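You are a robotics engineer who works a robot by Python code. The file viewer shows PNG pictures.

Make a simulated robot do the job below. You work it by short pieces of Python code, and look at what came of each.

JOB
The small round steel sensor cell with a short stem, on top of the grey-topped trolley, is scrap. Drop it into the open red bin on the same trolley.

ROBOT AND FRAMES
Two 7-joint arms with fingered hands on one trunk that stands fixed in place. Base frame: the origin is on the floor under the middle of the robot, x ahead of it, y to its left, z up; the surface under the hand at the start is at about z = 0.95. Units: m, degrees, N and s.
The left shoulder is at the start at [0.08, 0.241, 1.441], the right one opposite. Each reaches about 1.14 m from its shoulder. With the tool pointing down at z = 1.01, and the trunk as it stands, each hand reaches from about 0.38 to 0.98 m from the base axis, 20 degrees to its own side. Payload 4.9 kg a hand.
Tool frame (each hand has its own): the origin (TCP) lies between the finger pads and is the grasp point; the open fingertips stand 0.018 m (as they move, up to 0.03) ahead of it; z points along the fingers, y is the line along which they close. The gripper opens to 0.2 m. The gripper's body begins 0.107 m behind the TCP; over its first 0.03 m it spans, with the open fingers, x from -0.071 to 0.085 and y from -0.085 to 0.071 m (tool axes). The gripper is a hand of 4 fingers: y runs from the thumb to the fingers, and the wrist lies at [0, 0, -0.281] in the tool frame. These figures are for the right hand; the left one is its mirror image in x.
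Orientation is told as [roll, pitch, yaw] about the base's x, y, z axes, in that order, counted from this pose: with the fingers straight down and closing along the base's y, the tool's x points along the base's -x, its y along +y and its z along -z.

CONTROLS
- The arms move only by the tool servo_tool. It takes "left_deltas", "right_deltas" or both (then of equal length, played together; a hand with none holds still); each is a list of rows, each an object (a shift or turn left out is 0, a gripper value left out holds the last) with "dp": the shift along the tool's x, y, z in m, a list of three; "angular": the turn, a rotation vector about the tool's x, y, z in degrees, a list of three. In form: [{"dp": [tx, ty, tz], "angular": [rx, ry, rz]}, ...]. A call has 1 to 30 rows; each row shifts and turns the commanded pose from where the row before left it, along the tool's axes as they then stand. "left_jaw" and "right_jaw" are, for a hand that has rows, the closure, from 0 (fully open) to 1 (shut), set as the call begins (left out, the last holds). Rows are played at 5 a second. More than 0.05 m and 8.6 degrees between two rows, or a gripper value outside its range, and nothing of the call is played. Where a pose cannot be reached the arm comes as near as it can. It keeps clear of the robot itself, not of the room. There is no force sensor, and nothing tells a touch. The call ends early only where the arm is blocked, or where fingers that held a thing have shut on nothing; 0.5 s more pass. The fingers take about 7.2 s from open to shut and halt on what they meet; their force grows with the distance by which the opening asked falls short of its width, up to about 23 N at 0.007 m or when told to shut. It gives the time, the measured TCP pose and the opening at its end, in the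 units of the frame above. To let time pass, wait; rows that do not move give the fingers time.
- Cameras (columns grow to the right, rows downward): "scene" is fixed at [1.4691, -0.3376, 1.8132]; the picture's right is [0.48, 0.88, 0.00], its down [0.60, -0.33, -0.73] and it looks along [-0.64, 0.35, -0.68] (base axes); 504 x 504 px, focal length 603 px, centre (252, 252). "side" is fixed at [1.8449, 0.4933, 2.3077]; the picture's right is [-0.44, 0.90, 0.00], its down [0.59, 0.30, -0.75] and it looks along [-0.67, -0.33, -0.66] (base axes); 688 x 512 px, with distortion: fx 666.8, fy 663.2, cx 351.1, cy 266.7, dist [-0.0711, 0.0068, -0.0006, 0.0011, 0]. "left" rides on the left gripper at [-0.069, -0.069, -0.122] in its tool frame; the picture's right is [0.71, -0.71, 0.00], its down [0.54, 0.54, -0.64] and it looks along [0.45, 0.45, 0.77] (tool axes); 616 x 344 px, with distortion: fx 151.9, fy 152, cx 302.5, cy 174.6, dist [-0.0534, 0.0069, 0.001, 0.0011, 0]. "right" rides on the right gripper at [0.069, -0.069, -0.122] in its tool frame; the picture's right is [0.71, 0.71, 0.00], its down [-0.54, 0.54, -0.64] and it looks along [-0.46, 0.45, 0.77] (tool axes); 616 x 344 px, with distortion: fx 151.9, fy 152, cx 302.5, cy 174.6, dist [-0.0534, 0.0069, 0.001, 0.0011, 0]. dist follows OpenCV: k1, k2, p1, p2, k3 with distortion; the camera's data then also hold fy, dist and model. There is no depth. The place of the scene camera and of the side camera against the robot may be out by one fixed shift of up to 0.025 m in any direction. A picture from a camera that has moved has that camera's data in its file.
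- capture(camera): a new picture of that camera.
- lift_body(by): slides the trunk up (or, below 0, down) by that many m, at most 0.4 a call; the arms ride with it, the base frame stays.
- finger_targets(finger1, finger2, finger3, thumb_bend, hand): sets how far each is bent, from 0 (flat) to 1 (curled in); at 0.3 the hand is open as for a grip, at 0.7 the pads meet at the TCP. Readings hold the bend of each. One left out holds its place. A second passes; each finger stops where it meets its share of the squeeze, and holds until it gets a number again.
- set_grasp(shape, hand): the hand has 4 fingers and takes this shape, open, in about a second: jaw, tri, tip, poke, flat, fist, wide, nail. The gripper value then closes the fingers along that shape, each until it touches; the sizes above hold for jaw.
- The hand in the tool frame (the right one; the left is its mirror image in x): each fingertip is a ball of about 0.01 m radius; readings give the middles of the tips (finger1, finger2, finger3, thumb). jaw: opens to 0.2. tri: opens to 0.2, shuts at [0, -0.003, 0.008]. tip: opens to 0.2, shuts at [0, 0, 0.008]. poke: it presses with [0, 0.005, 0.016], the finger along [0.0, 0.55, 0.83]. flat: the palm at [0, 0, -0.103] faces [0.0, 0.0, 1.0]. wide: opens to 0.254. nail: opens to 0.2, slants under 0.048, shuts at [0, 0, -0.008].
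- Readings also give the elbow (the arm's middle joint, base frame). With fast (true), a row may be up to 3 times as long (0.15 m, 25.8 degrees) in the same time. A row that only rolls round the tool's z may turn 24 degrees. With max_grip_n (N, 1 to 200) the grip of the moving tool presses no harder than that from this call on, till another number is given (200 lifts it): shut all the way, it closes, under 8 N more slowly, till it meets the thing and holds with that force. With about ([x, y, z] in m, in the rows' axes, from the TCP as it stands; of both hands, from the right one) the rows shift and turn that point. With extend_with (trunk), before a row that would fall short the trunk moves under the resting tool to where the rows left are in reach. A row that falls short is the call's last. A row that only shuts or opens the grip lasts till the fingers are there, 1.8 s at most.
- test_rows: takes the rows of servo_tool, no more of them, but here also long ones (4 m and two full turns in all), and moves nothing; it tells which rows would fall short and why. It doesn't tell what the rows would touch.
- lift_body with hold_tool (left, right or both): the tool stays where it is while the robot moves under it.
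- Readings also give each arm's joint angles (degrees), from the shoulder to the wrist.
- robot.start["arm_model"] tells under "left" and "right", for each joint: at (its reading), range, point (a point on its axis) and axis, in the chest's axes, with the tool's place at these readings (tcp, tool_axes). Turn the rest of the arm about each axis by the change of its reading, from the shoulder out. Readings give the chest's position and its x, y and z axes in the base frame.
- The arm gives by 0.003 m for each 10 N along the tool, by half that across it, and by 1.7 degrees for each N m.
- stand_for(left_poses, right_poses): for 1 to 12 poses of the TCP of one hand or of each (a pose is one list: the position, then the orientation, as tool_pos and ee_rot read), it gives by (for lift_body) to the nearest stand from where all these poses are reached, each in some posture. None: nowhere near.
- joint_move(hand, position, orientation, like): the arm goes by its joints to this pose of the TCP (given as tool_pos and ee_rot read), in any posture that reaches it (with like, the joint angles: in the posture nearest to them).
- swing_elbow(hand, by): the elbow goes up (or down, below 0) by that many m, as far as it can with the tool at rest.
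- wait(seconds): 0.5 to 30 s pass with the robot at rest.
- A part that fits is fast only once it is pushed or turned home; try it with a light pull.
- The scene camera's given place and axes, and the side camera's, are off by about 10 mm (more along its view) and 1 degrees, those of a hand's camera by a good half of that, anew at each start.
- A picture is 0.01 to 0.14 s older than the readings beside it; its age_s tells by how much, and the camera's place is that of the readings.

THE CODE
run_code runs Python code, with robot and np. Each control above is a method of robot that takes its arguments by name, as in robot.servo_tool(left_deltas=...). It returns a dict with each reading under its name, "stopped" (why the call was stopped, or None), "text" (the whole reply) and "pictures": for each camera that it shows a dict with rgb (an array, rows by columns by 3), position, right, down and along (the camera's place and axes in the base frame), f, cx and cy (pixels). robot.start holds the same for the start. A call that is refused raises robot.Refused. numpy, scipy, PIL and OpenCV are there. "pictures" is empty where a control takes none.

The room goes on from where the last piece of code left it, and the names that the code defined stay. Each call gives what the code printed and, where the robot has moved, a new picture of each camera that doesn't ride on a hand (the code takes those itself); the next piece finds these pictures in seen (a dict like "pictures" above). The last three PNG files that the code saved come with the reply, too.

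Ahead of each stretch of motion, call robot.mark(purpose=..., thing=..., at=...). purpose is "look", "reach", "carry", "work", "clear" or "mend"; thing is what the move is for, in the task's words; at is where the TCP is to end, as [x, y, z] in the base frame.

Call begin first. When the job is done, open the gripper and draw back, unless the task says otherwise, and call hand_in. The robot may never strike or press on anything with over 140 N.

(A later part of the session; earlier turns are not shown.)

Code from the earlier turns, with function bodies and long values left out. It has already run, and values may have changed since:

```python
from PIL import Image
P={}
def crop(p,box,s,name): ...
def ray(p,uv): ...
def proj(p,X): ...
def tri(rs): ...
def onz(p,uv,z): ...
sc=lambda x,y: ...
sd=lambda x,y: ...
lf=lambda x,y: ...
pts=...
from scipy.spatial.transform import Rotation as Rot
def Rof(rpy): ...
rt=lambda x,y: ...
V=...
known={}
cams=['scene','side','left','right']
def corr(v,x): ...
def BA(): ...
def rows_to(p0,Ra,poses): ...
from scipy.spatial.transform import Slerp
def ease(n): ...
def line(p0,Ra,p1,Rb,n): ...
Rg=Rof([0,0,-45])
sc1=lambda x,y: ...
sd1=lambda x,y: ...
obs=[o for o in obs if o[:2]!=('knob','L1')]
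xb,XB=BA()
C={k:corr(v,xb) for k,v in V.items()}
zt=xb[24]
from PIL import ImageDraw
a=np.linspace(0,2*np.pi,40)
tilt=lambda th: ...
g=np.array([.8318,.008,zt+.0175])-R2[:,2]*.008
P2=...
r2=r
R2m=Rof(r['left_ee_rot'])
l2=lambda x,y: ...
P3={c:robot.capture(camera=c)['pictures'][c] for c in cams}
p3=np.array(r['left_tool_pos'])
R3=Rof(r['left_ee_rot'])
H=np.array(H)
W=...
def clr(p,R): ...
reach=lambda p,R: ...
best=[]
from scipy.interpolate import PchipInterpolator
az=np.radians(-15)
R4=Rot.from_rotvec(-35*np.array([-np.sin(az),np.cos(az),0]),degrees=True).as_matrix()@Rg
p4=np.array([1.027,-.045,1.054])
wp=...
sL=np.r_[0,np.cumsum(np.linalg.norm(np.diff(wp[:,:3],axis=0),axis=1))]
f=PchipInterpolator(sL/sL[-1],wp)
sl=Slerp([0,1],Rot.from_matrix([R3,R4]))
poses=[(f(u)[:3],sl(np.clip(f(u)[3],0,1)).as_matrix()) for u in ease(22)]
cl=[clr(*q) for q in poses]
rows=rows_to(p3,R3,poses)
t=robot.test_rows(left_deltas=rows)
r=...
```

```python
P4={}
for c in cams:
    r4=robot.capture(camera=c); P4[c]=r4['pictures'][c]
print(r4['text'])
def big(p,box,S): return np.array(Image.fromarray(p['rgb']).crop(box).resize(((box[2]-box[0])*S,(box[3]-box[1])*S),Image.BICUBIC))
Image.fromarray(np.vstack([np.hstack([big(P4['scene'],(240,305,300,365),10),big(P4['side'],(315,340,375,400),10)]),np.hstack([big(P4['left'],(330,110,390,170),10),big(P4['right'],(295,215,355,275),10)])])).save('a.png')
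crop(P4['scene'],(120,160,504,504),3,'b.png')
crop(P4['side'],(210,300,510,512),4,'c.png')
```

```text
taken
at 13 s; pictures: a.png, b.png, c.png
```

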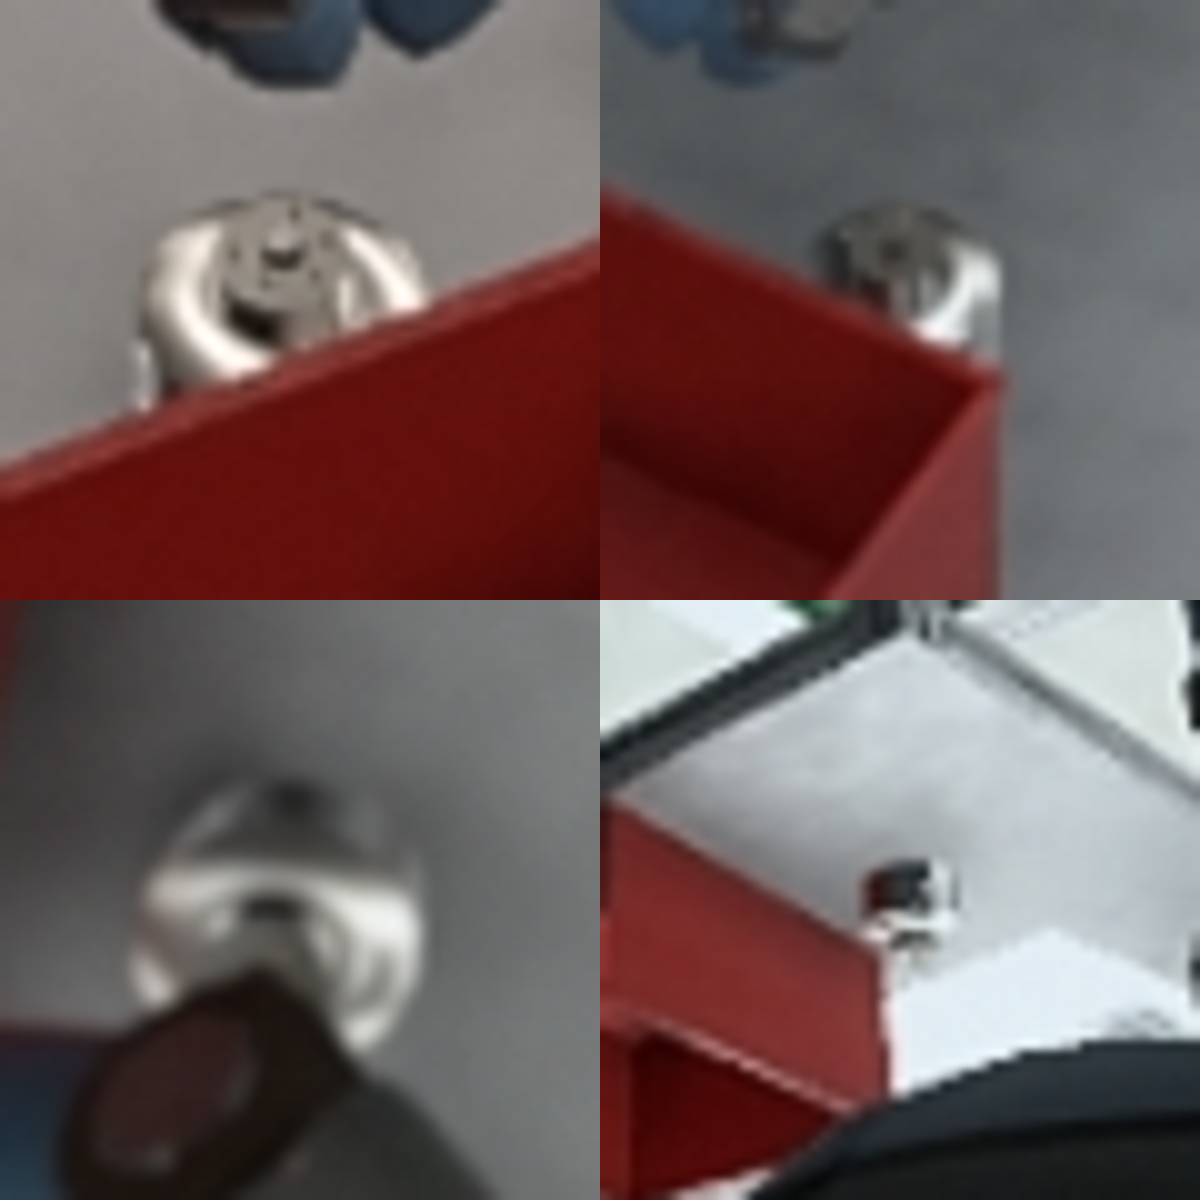

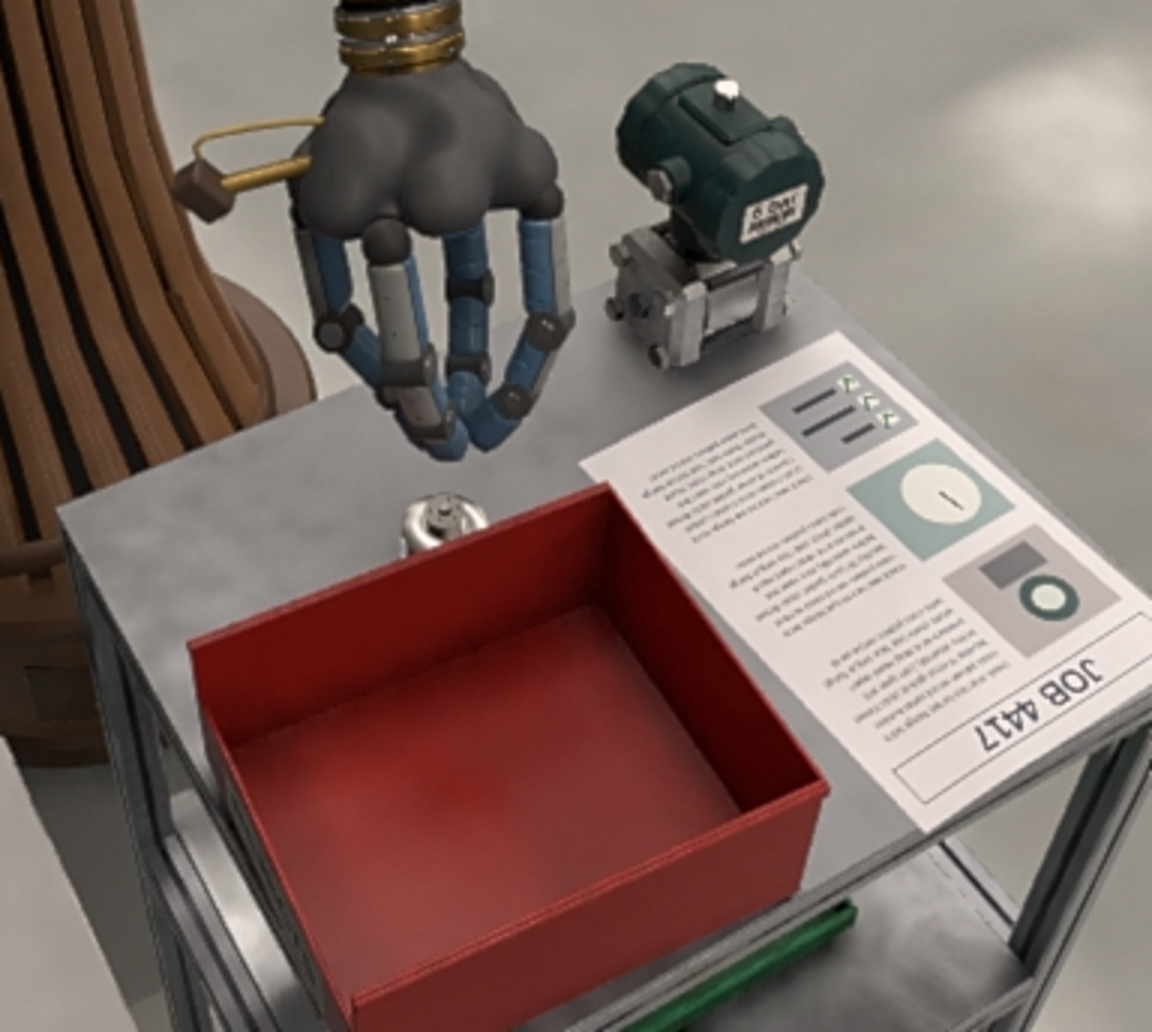

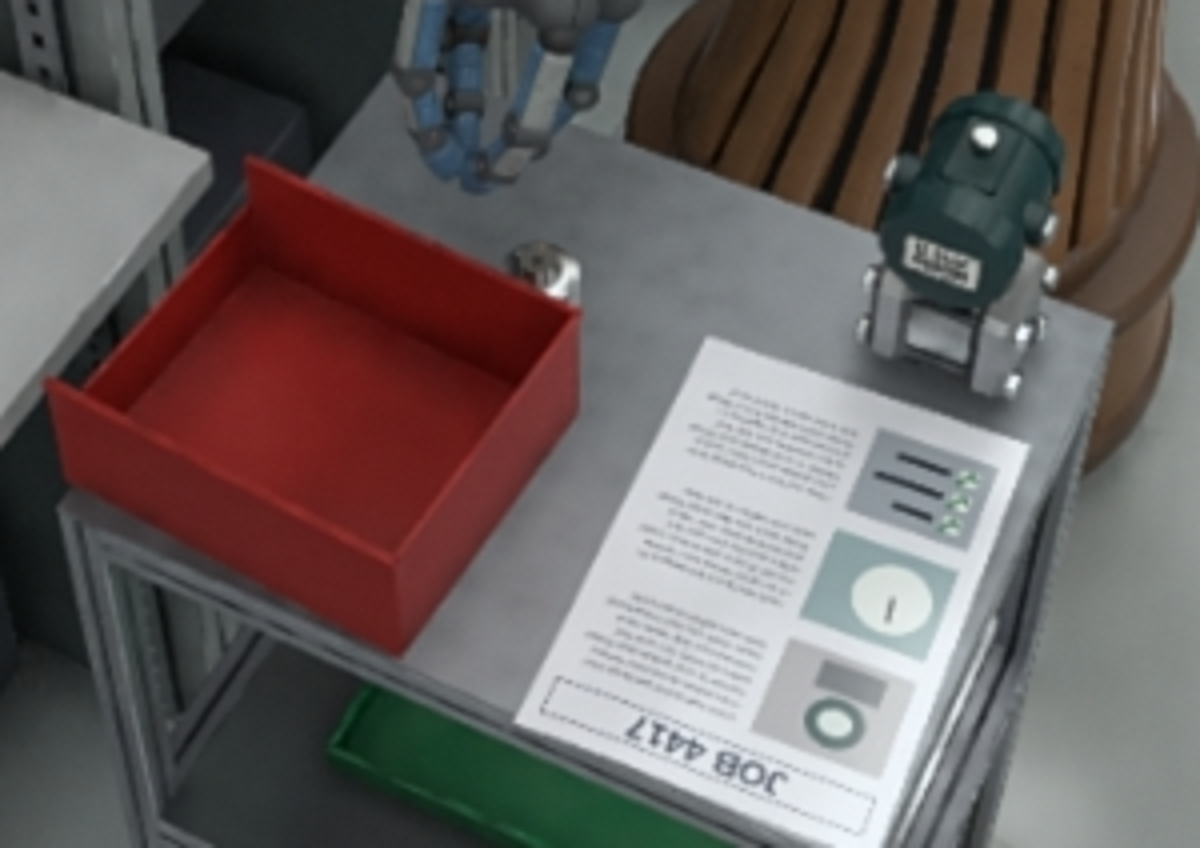

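```python
r4=r; p4m=np.array(r['left_tool_pos']); R4m=Rof(r['left_ee_rot'])
C['L4']=corr(('left',P4['left'],R4m),xb)
print('stem',tri([ray(C['scene'],(240+28.2-.5,305+25.8-.5)),ray(C['side'],(315+29.2-.5,340+25.2-.5))]), 'old',tri([ray(C['scene'],pts['stem'][0]),ray(C['side'],pts['stem'][1])]))
print('stem L',onz(C['L4'],(330+26.8-.5,110+37.5-.5),1.0103))
B={}
for k,(a_,b_,c_) in {'binA':(sc(608,483),sd(580,311),lf(615,364)),'binB':(sc(829,787),sd(394,560),None),'binC':(sc(189,643),sd(248,157),None),'binD':(sc(350,1003),sd(47,381),lf(389,17))}.items():
    B[k],e=tri([ray(C['scene'],a_),ray(C['side'],b_)]+([ray(C['L4'],c_)] if c_ else [])); print(k,B[k],e,(B[k]-XB[k]).round(3))
for uv in [(668,5),(655,100),(640,200),(629,280)]: print('rim outer',onz(C['L4'],lf(*uv),1.067))
for uv in [(695,42),(676,160),(654,280)]: print('foot',onz(C['L4'],lf(*uv),zt))
gam=lambda a:(255*(a/255.)**.55).astype(np.uint8)
Image.fromarray(np.hstack([gam(big(P2['left'],(265,125,345,205),10)),gam(big(P3['left'],(265,125,345,205),10))])).save('a.png')
Image.fromarray(np.hstack([big(P['right'],(317,228,347,258),20),big(P3['right'],(317,228,347,258),20)])).save('b.png')
Image.fromarray(np.hstack([big(P['scene'],(230,295,290,355),10),big(P3['scene'],(230,295,290,355),10)])).save('c.png')
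```

```text
stem (array([0.8703, 0.0039, 1.0095]), [0.0007, 0.0007]) old (array([0.8327, 0.0073, 1.0106]), [0.001, 0.001])
stem L [0.8694 0.0032 1.0103]
binA [0.9368 0.0653 1.0658] [0.0014, 0.0003, 0.0016] [ 0.028  0.007 -0.001]
binB [1.1389 0.0521 1.0668] [0.0002, 0.0002] [ 0.028 -0.007  0.001]
binC [ 0.9215 -0.1717  1.069 ] [0.0004, 0.0004] [0.011 0.008 0.   ]
binD [ 1.1211 -0.1857  1.0652] [0.0018, 0.0007, 0.0017] [ 0.011 -0.006 -0.001]
rim outer [ 0.9174 -0.1662  1.067 ]
rim outer [ 0.92   -0.1276  1.067 ]
rim outer [ 0.9245 -0.0752  1.067 ]
rim outer [ 0.9285 -0.0195  1.067 ]
foot [ 0.9235 -0.1732  0.9684]
foot [ 0.9271 -0.0954  0.9684]
foot [0.9348 0.0167 0.9684]
at 13 s; pictures: a.png, b.png, c.png
```

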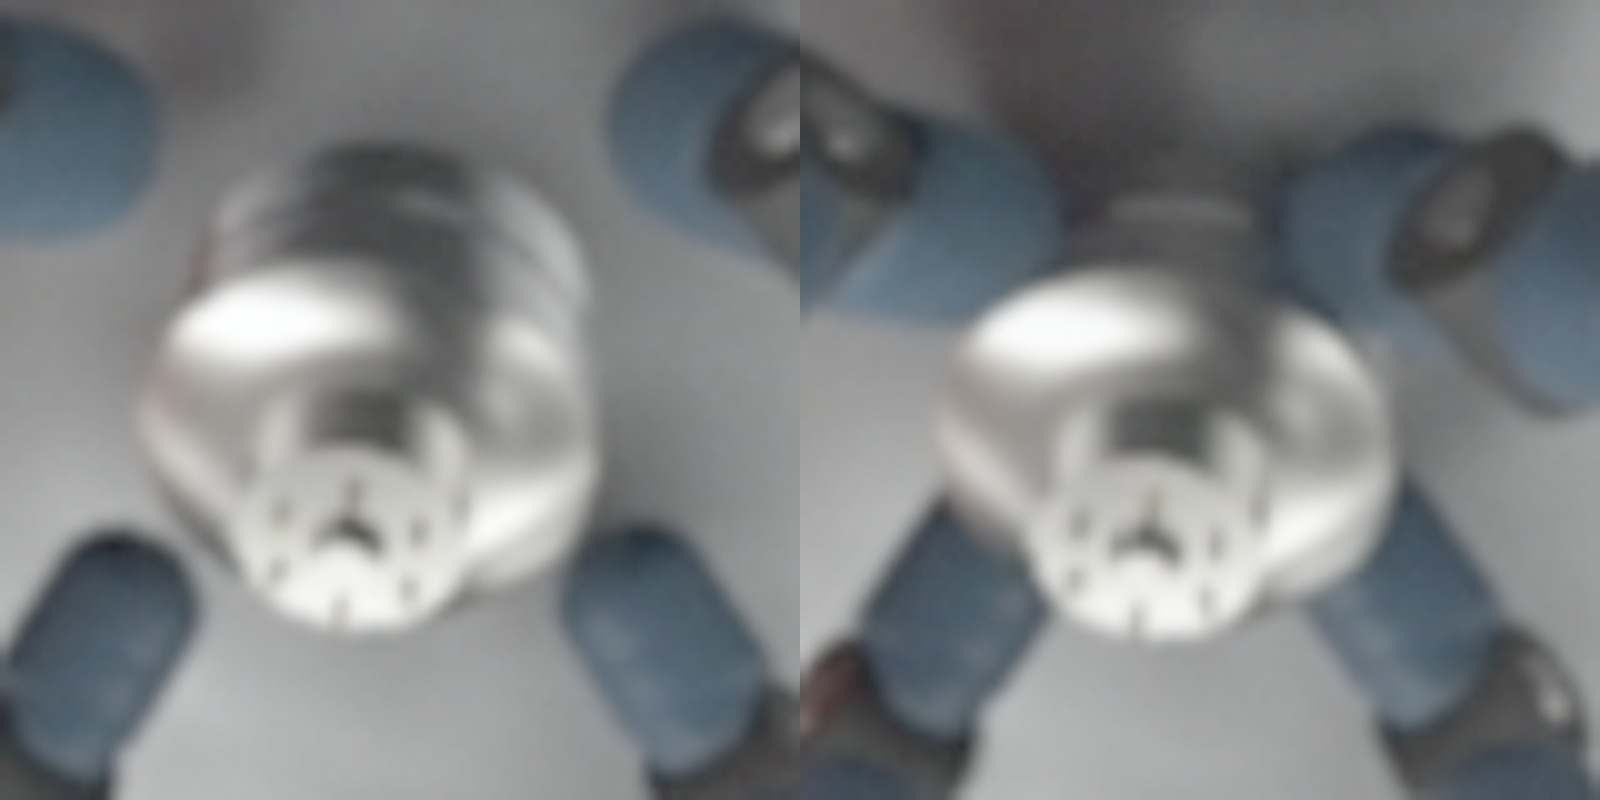

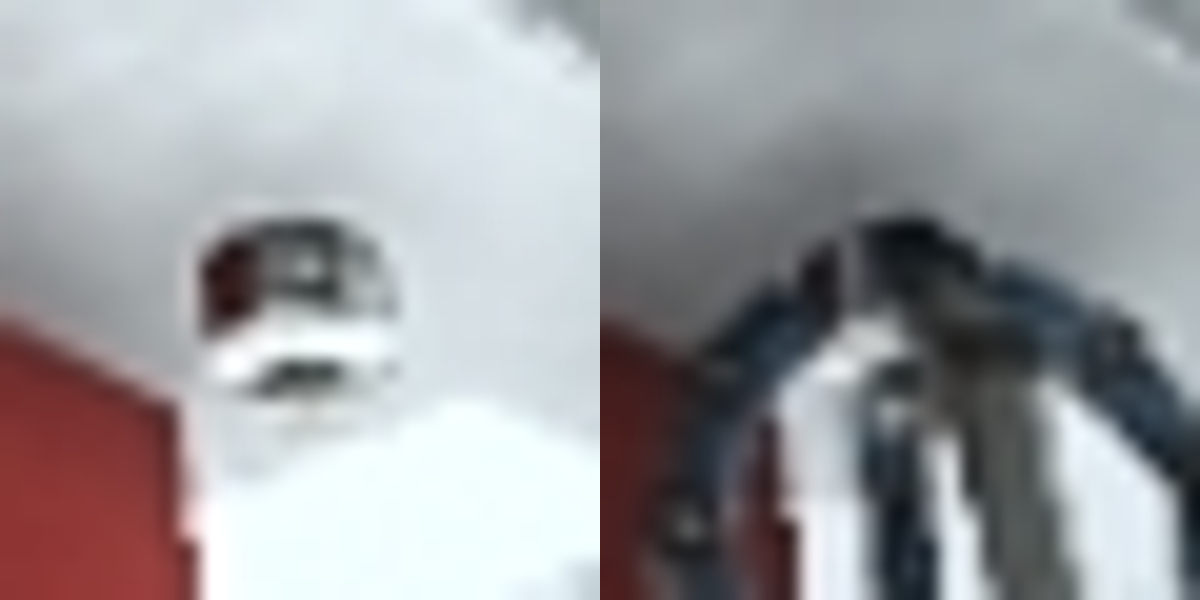

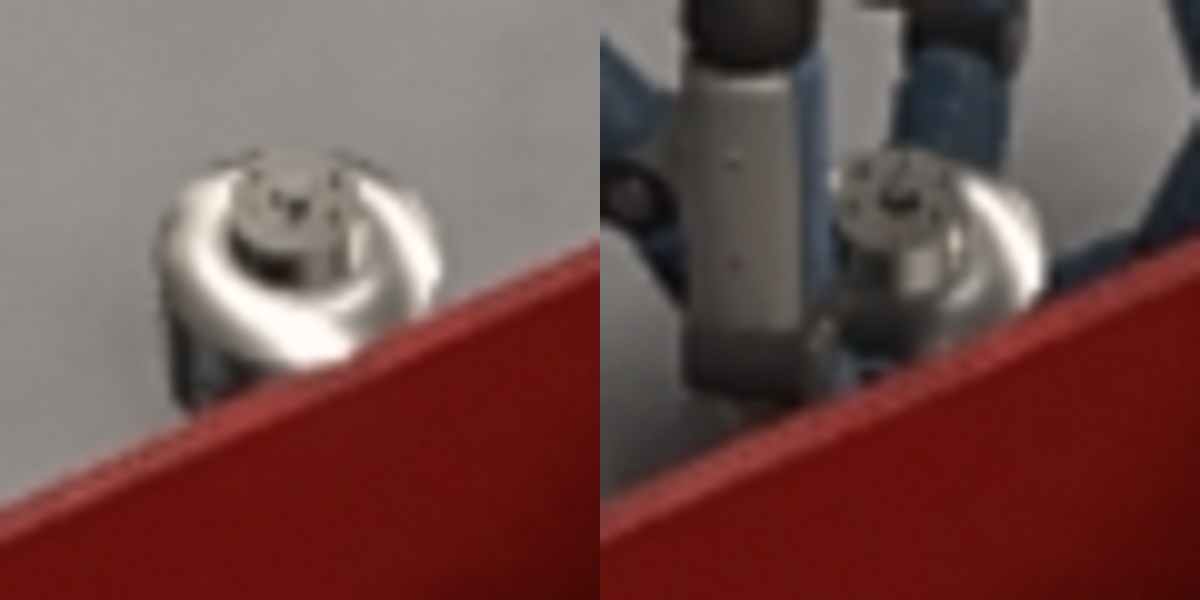

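```python
# height of the straight side, from the close picture
o,v=ray(C['L2'],(265+40-.5,125+26.8-.5)); ts=np.linspace(.1,.2,1001); X=o+ts[:,None]*v
i=np.argmax(np.linalg.norm(X[:,:2]-[.832,.0078],axis=1)<.0238); print('shoulder starts at',X[i,2]-zt)
Rz=Rot.from_euler('z',-3.8,degrees=True).as_matrix()
def hand(rt_):
    rp=.069+.66*(rt_-.032); Hh=[]
    for d in ((1,0),(0,1),(-1,0),(0,-1)):
        d=np.array(d); e=np.array([-d[1],d[0]])
        ch=np.array([(.055,-.11,.014),(rp,-.05,.012),(rt_+.015,-.014,.011),(rt_,.008,.01)])
        for a_,b_ in zip(ch[:-1],ch[1:]):
            for u in np.linspace(0,1,8):
                q=a_+(b_-a_)*u; Hh.append([*(d*q[0]),q[1],q[2]])
        for sg in(-1,1):
            for an in np.linspace(0,6.28,12): Hh.append([*(d*(rp+.01*np.cos(an))+sg*.011*e),-.05+.01*np.sin(an),0])
    for z in(-.107,-.137,-.165):
        for an in np.linspace(0,6.28,36): Hh.append([.085*np.cos(an),.085*np.sin(an),z,0])
    return np.array(Hh+[[-.069,-.069,-.122,.022],[0,0,.008,.028]])
O=np.array([.9368,.0653,0])
W2=[((0,-.24,.96),(.003,0,1.068)),((-.003,-.24,1.06),(.003,0,1.068)),((.197,-.24,.96),(.203,0,1.068)),((0,-.004,.96),(.2,.002,1.068)),((0,-.24,.96),(.2,-.236,1.068))]
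def clr2(p,R,rt_):
    Hh=hand(rt_); X=(Hh[:,:3]@R.T+p-O)@Rz
    return min((np.linalg.norm(np.maximum(0,np.maximum(np.array(lo)-X,X-np.array(hi))),axis=1)-Hh[:,3]).min() for lo,hi in W2)
T=lambda th:Rz@tilt(th)
for th in(5,6,7,8): print(th,[round(clr2(np.array([.8695,.0035,.982])-.008*T(th)[:,2],T(th),q),4) for q in(.04,.033)])
def path(wp,Ra_,Rb_,n):
    wp=np.array(wp); sL=np.r_[0,np.cumsum(np.linalg.norm(np.diff(wp[:,:3],axis=0),axis=1))]; f=PchipInterpolator(sL/sL[-1],wp)
    sl=Slerp([0,1],Rot.from_matrix([Ra_,Rb_]))
    return [(f(u)[:3],sl(np.clip(f(u)[3],0,1)).as_matrix()) for u in ease(n)]
poses=path([[*p4m,0],[.872,-.002,1.11,.5],[.864,.0038,1.03,1]],R4m,T(14),11)
cl=[clr2(*q,.04) for q in poses]; print(np.round(cl,3))
rows=rows_to(p4m,R4m,poses); t=robot.test_rows(left_deltas=rows); print(t['text'])
if 'would fall short' not in t['text'] and min(cl)>.007:
    robot.mark(purpose='mend',thing='steel sensor cell',at=[.869,.0035,.990])
    r=robot.servo_tool(left_deltas=rows,left_jaw=.70); print(r['text'])
    P5={c:robot.capture(camera=c)['pictures'][c] for c in cams}
    crop(P5['left'],(0,0,616,344),2,'a.png'); crop(P5['left'],(265,110,345,190),10,'b.png')
```

```text
shoulder starts at 0.030533736561404012
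5 [np.float64(0.001), np.float64(0.0042)]
6 [np.float64(0.0021), np.float64(0.0054)]
7 [np.float64(0.0033), np.float64(0.0065)]
8 [np.float64(0.0044), np.float64(0.0076)]
[0.043 0.041 0.039 0.038 0.036 0.03  0.025 0.022 0.02  0.018 0.018]
every row is in reach
left fingertips at the last pose, as now bent (base frame): [[0.872, -0.006, 1.023], [0.875, 0.013, 1.024], [0.856, 0.013, 1.018], [0.855, -0.005, 1.018]]
t: 15.8
left_tool_pos: [0.8623, 0.0047, 1.0296]
left_ee_rot: [9.8, -9.9, -49.5]
left_opening: 0.0601
left_shape: jaw
left_bend: [0.58, 0.58, 0.58, 0.58]
left_fingertips: [[-0.0398, -0.0007, 0.0078], [0.0002, 0.0393, 0.0082], [0.0397, -0.0006, 0.0077], [0.0001, -0.0398, 0.008]]
left_joint angles: [15.0, 84.2, -99.9, 69.1, -103.6, 69.9, -80.8]
left_elbow: [0.5186, 0.3169, 1.3901]
right_tool_pos: [0.4438, -0.5984, 1.2456]
right_ee_rot: [0.0, 0.1, 0.0]
right_opening: 0.1998
right_shape: jaw
right_bend: [0.3, 0.3, 0.3, 0.3]
right_fingertips: [[0.109, -0.0003, 0.007], [0.0001, 0.1095, 0.0081], [-0.1076, 0.0001, 0.0082], [0.0004, -0.11, 0.008]]
right_joint angles: [-12.0, 100.8, 85.1, 118.7, 78.4, 89.1, -17.1]
right_elbow: [0.519, -0.1913, 1.5271]
left joints allow a turn about the tool's z of: [90.0, -280.0]
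trunk travel left (down, up): [-0.459, 0.381]
chest position: [0.0085, -0.0003, 1.4402]
chest axes: [[1.0, 0.0, -0.0056], [0.0, 1.0, 0.0009], [0.0056, -0.0009, 1.0]]
at 16 s; pictures: scene, side, a.png, b.png
```

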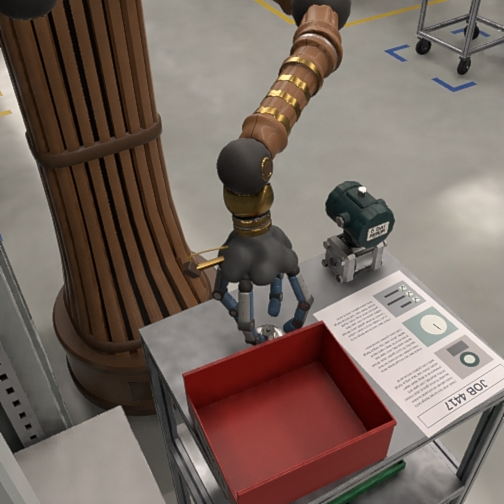

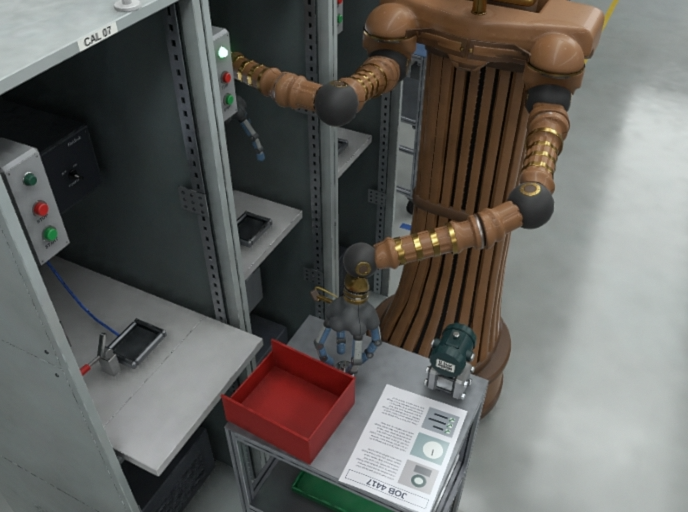

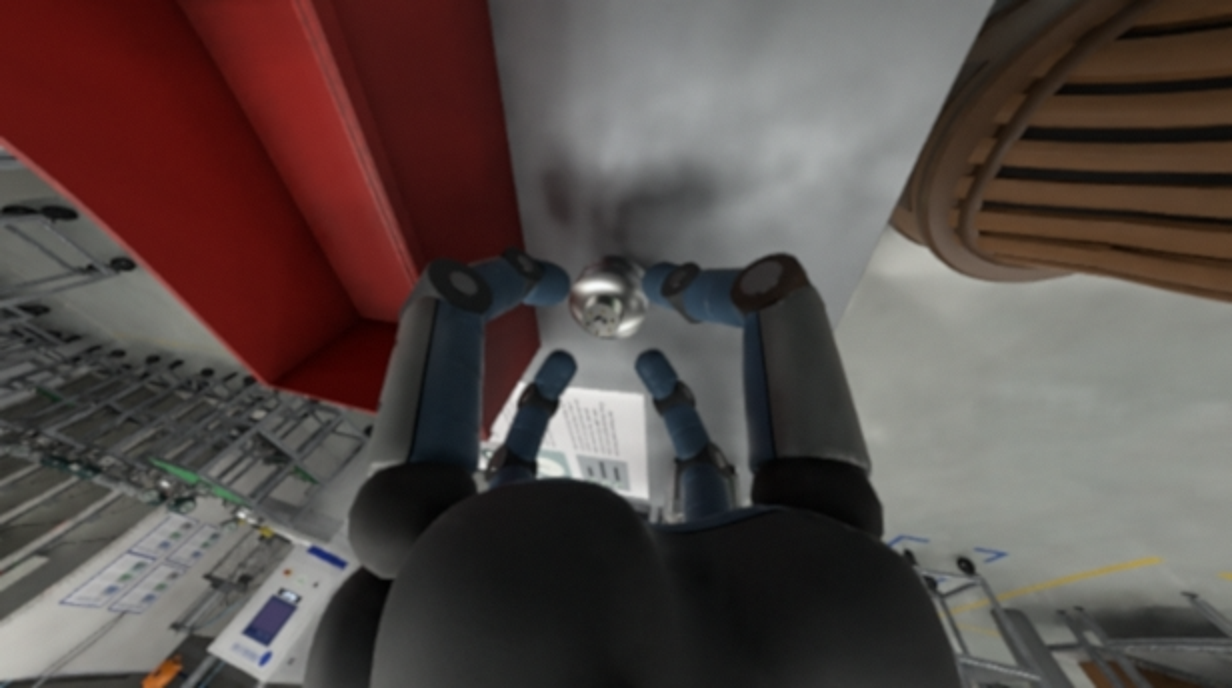

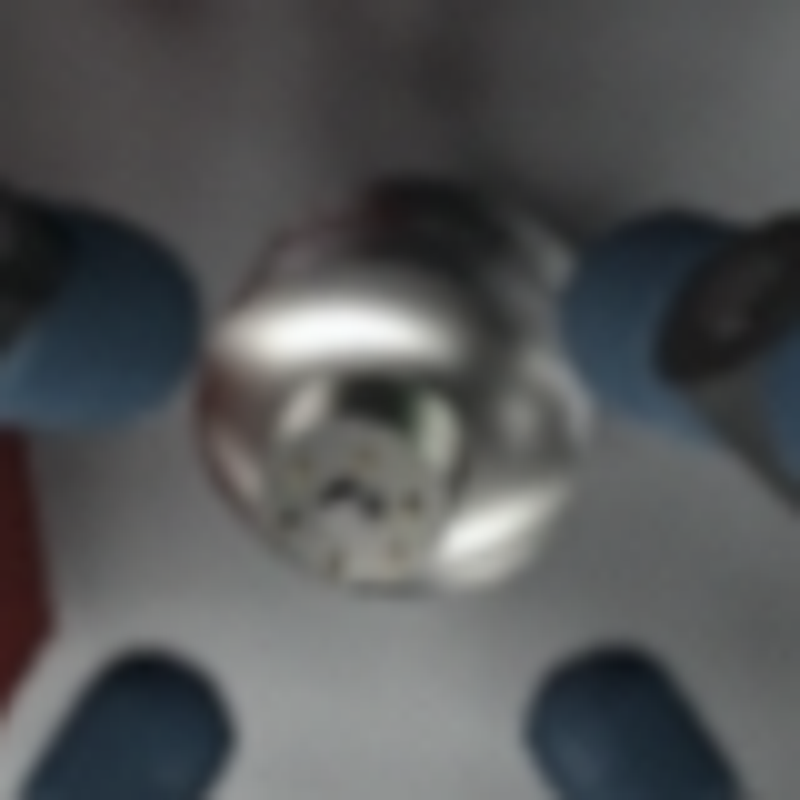

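```python
r5=r; p5=np.array(r['left_tool_pos']); R5=Rof(r['left_ee_rot'])
C['L5']=corr(('left',P5['left'],R5),xb)
print('stem disc now',onz(C['L5'],(265+35.2-.5,110+50.5-.5),1.0103),' before',onz(C['L2'],(265+34.7-.5,125+54.5-.5),1.0103))
print(tri([ray(C['L5'],(265+35.2-.5,110+50.5-.5)),ray(C['scene'],(240+28.2-.5,305+25.8-.5)),ray(C['side'],(315+29.2-.5,340+25.2-.5))]))
for uv in [(488,0),(505,130),(524,245),(541,345)]:
    X=onz(C['L5'],lf(*uv),zt); print('foot',X,((X-O)@Rz)[0].round(4))
for uv in [(312,0),(360,120),(417,262)]:
    X=onz(C['L5'],lf(*uv),1.067); print('rim',X,((X-O)@Rz)[0].round(4))
ims=[]
for k,pic,box,S,cc in(('L2',P2['left'],(265,125,345,205),10,(.832,.0078)),('L5',P5['left'],(265,110,345,190),10,(.8695,.0035))):
    im=Image.fromarray(gam(big(pic,box,S))); d=ImageDraw.Draw(im)
    for rad,z,col in((.0235,zt,'lime'),(.0235,zt+.014,'red'),(.0235,zt+.028,'yellow'),(.0105,1.0103,'cyan')):
        uv=(proj(C[k],np.c_[cc[0]+rad*np.cos(a),cc[1]+rad*np.sin(a),z+0*a])+.5-box[:2])*S
        d.line([tuple(u) for u in uv],fill=col)
    ims.append(np.array(im))
Image.fromarray(np.hstack(ims)).save('a.png')
```

```text
stem disc now [0.8699 0.0051 1.0103]  before [0.8312 0.0102 1.0103]
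(array([0.8703, 0.0043, 1.01  ]), [0.0009, 0.0006, 0.001])
foot [ 0.9236 -0.1425  0.9684] 0.0006
foot [ 0.9287 -0.0909  0.9684] 0.0023
foot [ 0.9329 -0.0242  0.9684] 0.002
foot [0.939  0.0653 0.9684] 0.0022
rim [ 0.92   -0.1252  1.067 ] -0.0041
rim [ 0.9212 -0.1004  1.067 ] -0.0046
rim [ 0.9235 -0.0555  1.067 ] -0.0053
at 16 s; pictures: a.png
```

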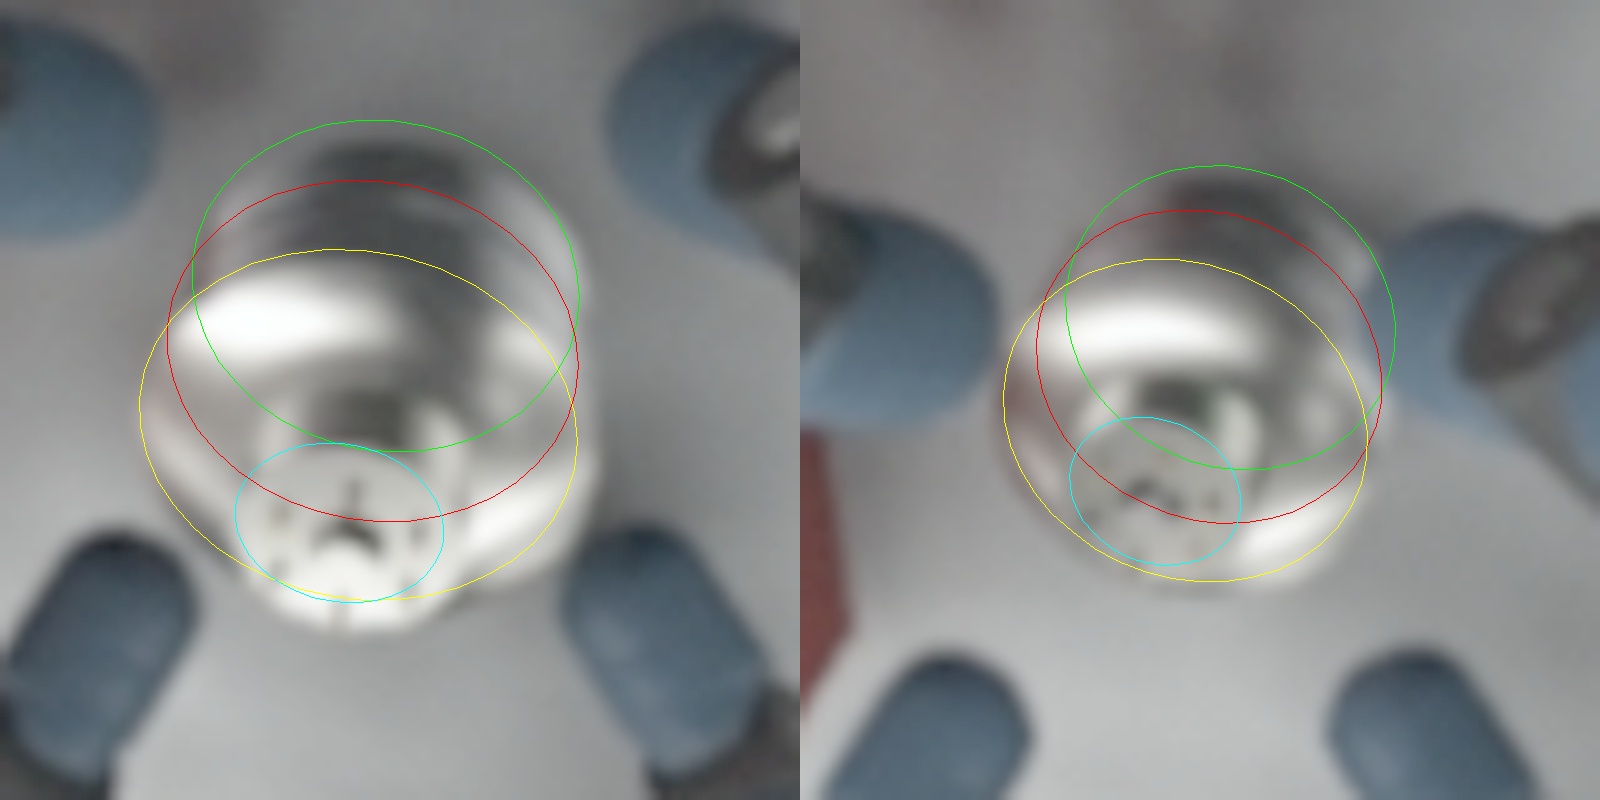

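```python
V['L5']=('left',P5['left'],R5); V['L4']=('left',P4['left'],R4m)
obs=[o for o in obs if o[:2]!=('stem','L1')]
obs+=[('stem','L1',(260+490/12-.5,90+470/12-.5),.4),('stem','L2',(265+34.7-.5,125+54.5-.5),.4),('paper0','L2',l2(579,589),.5),('paper0','L5',lf(643,394),.5),('paper1','L5',lf(649,499),1),('paper0','L4',lf(717,370),.8),('trC','L4',lf(1076,6),1.5),
('stem2','L5',(265+35.2-.5,110+50.5-.5),.4),('stem2','scene',(240+28.2-.5,305+25.8-.5),.6),('stem2','side',(315+29.2-.5,340+25.2-.5),.6)]
t2=np.array(r2['left_fingertips'])@R2m.T+r2['left_tool_pos']
t5=np.array(r5['left_fingertips'])@R5.T+p5
for i in range(4):
    known[f'n{i}']=t5[i]
    x,y=[(95,318),(146,728),(615,725),(672,320)][i]; obs.append((f'n{i}','L5',(265+x/10-.5,110+y/10-.5),.8))
xb,XB2=BA(); C={k:corr(v,xb) for k,v in V.items()}
```

```text
cost 50.98859904904827 plane 0.9682710348734191 0.0010836415005070644
[[-0.0272  0.0094 -0.0093 -0.0132  0.0108 -0.0084]
 [-0.0008 -0.001  -0.0096  0.0077  0.0085 -0.0009]
 [-0.0061  0.0001 -0.0079  0.01    0.0192 -0.0047]
 [-0.0044 -0.0014  0.0004  0.0014 -0.002  -0.0049]]
binA [0.9085 0.0585 1.0672] [0.0009 0.0009 0.0012]
binB [1.1096 0.0599 1.0645] [0.001  0.0011 0.0013]
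binBlow [1.1086 0.0594 0.9684] [0.0012 0.0012 0.0014]
binC [ 0.9106 -0.1791  1.0687] [0.0017 0.001  0.0021]
binD [ 1.1098 -0.1787  1.0653] [0.0018 0.0012 0.0029]
knob [0.7779 0.2502 1.1561] [0.0012 0.001  0.0015]
paper0 [0.847  0.1134 0.9678] [0.0007 0.0011 0.001 ]
paper1 [0.8357 0.3223 0.9684] [0.0014 0.0014 0.0012]
paper2 [1.1426 0.1291 0.9683] [0.0012 0.0013 0.0013]
stem [0.8317 0.0087 1.0127] [0.0004 0.0008 0.0011]
stem2 [0.8701 0.0053 1.0111] [0.0005 0.0008 0.0011]
trC [ 0.7214 -0.1776  0.9684] [0.0013 0.001  0.0013]
('binB', 'side') [-0.7  1.8]
('l3', 'scene') [ 2.  -0.7]
('m1', 'scene') [-1.6 -0.3]
('m2', 'scene') [-2.   2.1]
('m2', 'side') [-1.7 -0.6]
('m3', 'scene') [2.  0.8]
('n0', 'L5') [1.4 1.7]
('n3', 'L5') [-1.9  1.4]
at 16 s; pictures: none, as the robot has not moved
```

```python
g2=np.array([.8695,.0052,.9828])-.008*T(7)[:,2]
poses=path([[*p5,0],[.8668,.0052,1.008,.3],[*g2,1]],R5,T(7),7)
print(np.round([clr2(*q,.039) for q in poses],4))
robot.mark(purpose='mend',thing='steel sensor cell',at=g2.tolist())
r=robot.servo_tool(left_deltas=rows_to(p5,R5,poses),left_jaw=.715)
def short(r): print({k:r[k] for k in('t','stopped','left_tool_pos','left_ee_rot','left_opening','left_bend','left_fingertips')})
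short(r)
Pa=robot.capture(camera='left')['pictures']['left']
if r['stopped'] is None and np.linalg.norm(np.array(r['left_tool_pos'])-g2)<.003:
    r=robot.servo_tool(left_deltas=[{'dp':[0,0,0]}]*3,left_jaw=1.0); short(r)
P6={c:robot.capture(camera=c)['pictures'][c] for c in cams}
Image.fromarray(np.hstack([gam(big(Pa,(255,115,355,215),7)),gam(big(P6['left'],(255,115,355,215),7))])).save('a.png')
```

```text
[0.0189 0.0163 0.0105 0.007  0.0042 0.0047 0.0038]
{'t': 17.6, 'stopped': None, 'left_tool_pos': [0.8697, 0.0029, 0.9931], 'left_ee_rot': [4.9, -4.9, -49.1], 'left_opening': 0.0566, 'left_bend': [0.59, 0.59, 0.59, 0.59], 'left_fingertips': [[-0.0381, 0.0001, 0.0076], [0.0001, 0.0386, 0.008], [0.0381, -0.0001, 0.0076], [0.0001, -0.0377, 0.0081]]}
at 18 s; pictures: scene, side, a.png
```

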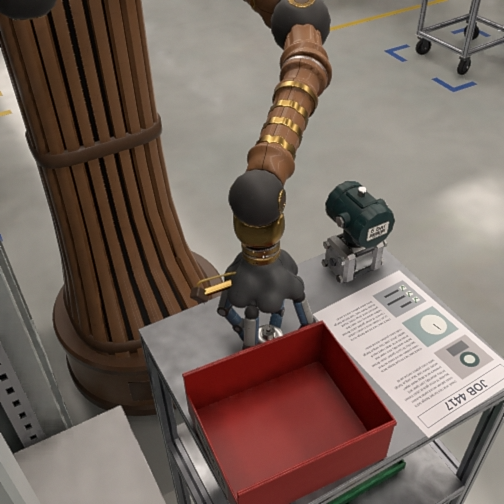

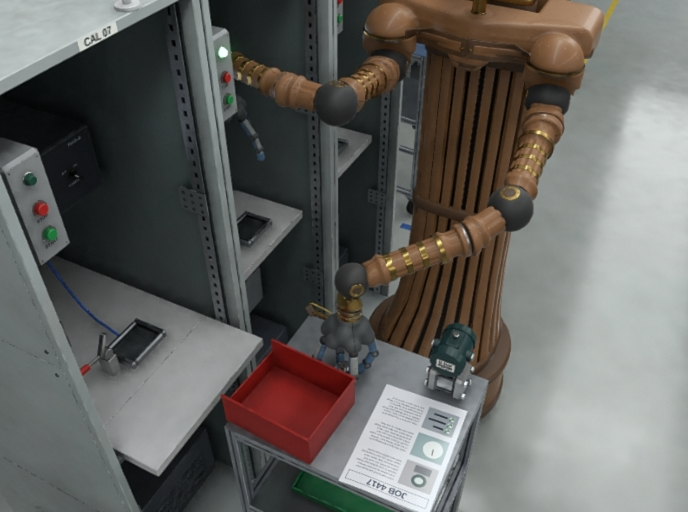

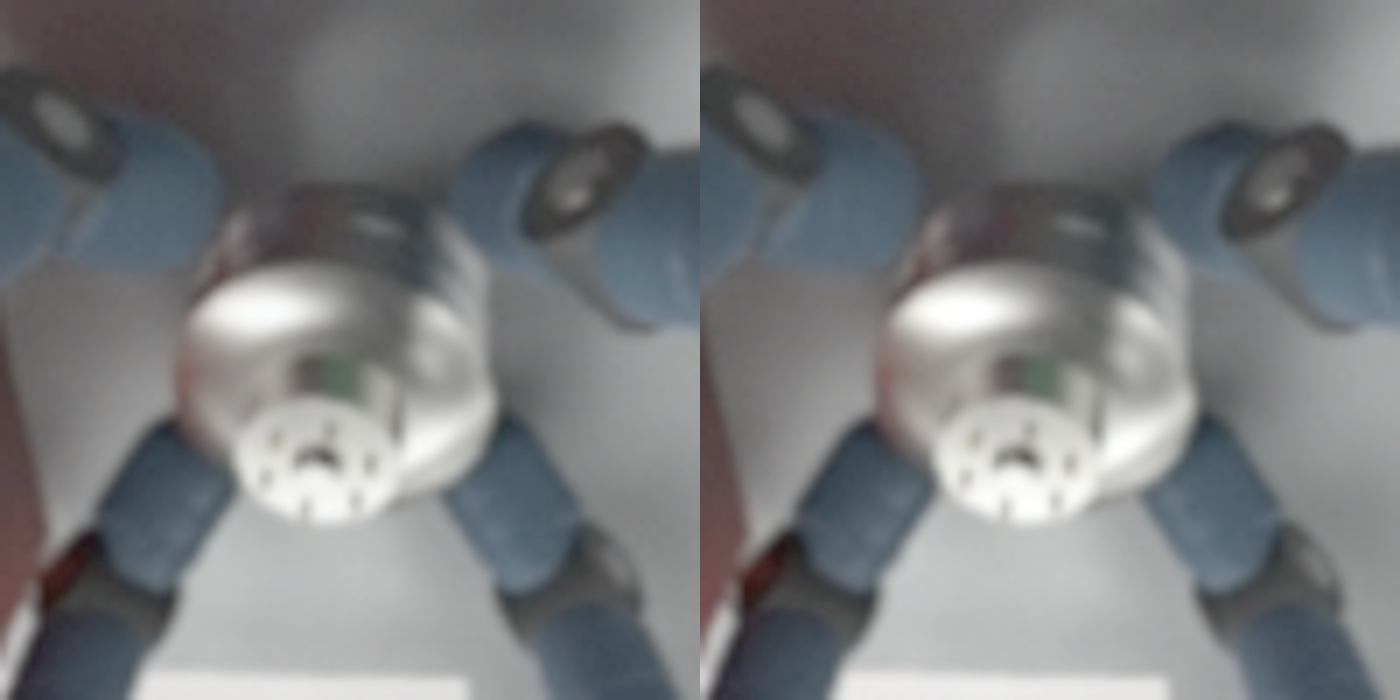

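```python
r6=r; p6=np.array(r['left_tool_pos']); R6=Rof(r['left_ee_rot']); print(r['text'])
C['L6']=corr(('left',P6['left'],R6),xb)
print('stem',onz(C['L6'],(255+317/7-.5,115+461/7-.5),1.012),'L5',onz(C['L5'],(265+35.2-.5,110+50.5-.5),1.012),'L2',onz(C['L2'],(265+34.7-.5,125+54.5-.5),1.012))
print('paper',onz(C['L6'],(255+467/7-.5,115+680/7-.5),.9678))
print((np.array(r['left_fingertips'])@R6.T+p6).round(4))
Image.fromarray(np.clip(np.abs(P6['scene']['rgb'].astype(int)-P4['scene']['rgb'])*3,0,255).astype(np.uint8)).resize((1008,1008)).save('a.png')
Image.fromarray(big(P6['right'],(300,225,355,270),18)).save('b.png')
```

```text
t: 17.6
left_tool_pos: [0.8697, 0.0029, 0.9931]
left_ee_rot: [4.9, -4.9, -49.1]
left_opening: 0.0566
left_shape: jaw
left_bend: [0.59, 0.59, 0.59, 0.59]
left_fingertips: [[-0.0381, 0.0001, 0.0076], [0.0001, 0.0386, 0.008], [0.0381, -0.0001, 0.0076], [0.0001, -0.0377, 0.0081]]
left_joint angles: [9.5, 81.1, -98.7, 55.2, -97.6, 72.5, -90.9]
left_elbow: [0.5213, 0.2742, 1.3664]
right_tool_pos: [0.4434, -0.5988, 1.2455]
right_ee_rot: [0.0, 0.1, 0.0]
right_opening: 0.1998
right_shape: jaw
right_bend: [0.3, 0.3, 0.3, 0.3]
right_fingertips: [[0.109, -0.0003, 0.007], [0.0001, 0.1095, 0.0081], [-0.1076, 0.0001, 0.0082], [0.0004, -0.11, 0.008]]
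right_joint angles: [-12.0, 100.8, 85.1, 118.7, 78.4, 89.1, -17.1]
right_elbow: [0.519, -0.1913, 1.5271]
left joints allow a turn about the tool's z of: [80.0, -270.0]
trunk travel left (down, up): [-0.459, 0.381]
chest position: [0.008, -0.0007, 1.4403]
chest axes: [[1.0, 0.0, -0.0052], [0.0, 1.0, 0.0012], [0.0052, -0.0012, 1.0]]
stem [0.8704 0.0039 1.012 ] L5 [0.8698 0.0049 1.012 ] L2 [0.8316 0.0098 1.012 ]
paper [0.8481 0.1134 0.9678]
[[ 0.8955 -0.0258  0.9888]
 [ 0.8995  0.0283  0.9884]
 [ 0.8457  0.0315  0.9823]
 [ 0.8424 -0.0219  0.9818]]
at 18 s; pictures: a.png, b.png
```

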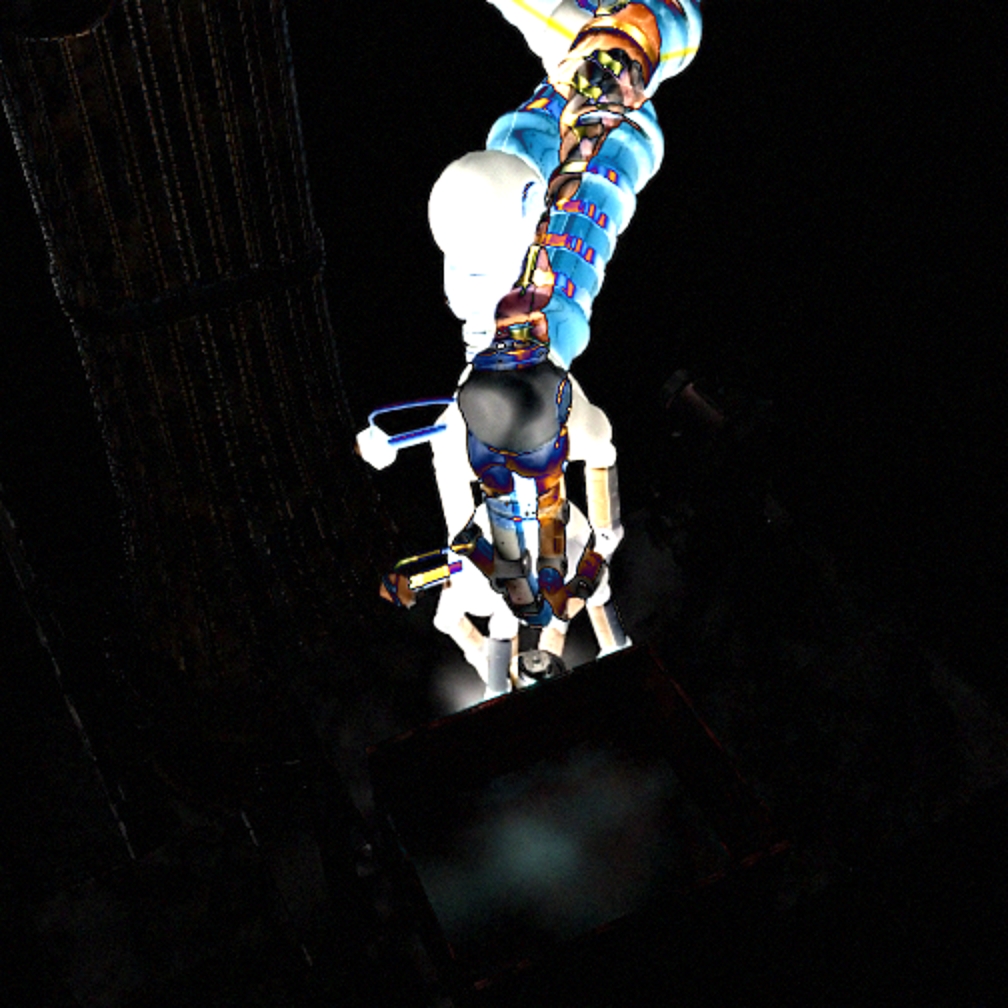

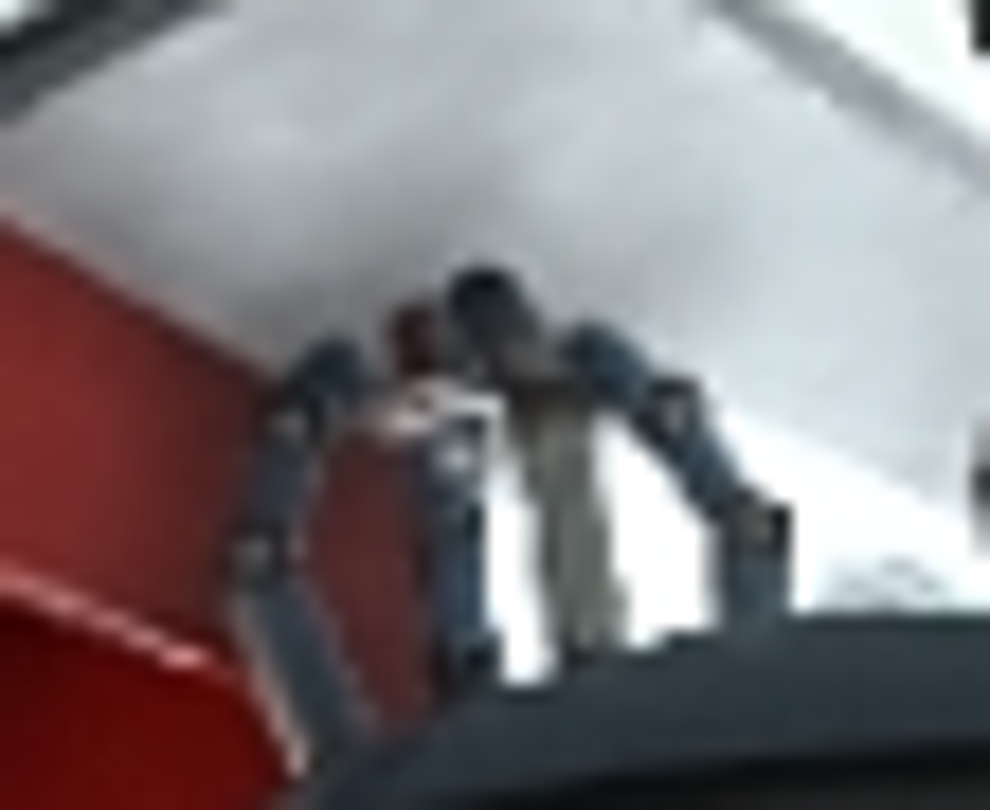

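```python
r=robot.servo_tool(left_deltas=[{'dp':(R6.T@np.array([-.0005,.0006,-.0026])).tolist()}]+[{'dp':[0,0,0]}]*9,left_jaw=1.0); short(r)
P7={c:robot.capture(camera=c)['pictures'][c] for c in cams}
Image.fromarray(np.hstack([gam(big(P3['left'],(255,115,355,215),7)),gam(big(P7['left'],(255,115,355,215),7))])).save('a.png')
```

```text
{'t': 19.7, 'stopped': None, 'left_tool_pos': [0.8675, 0.0039, 0.9903], 'left_ee_rot': [4.7, -4.7, -49.1], 'left_opening': 0.0471, 'left_bend': [0.62, 0.62, 0.62, 0.61], 'left_fingertips': [[-0.0316, 0.0003, 0.0068], [-0.0008, 0.0307, 0.0077], [0.0313, -0.0006, 0.007], [0.0, -0.0303, 0.0062]]}
at 20 s; pictures: scene, side, a.png
```

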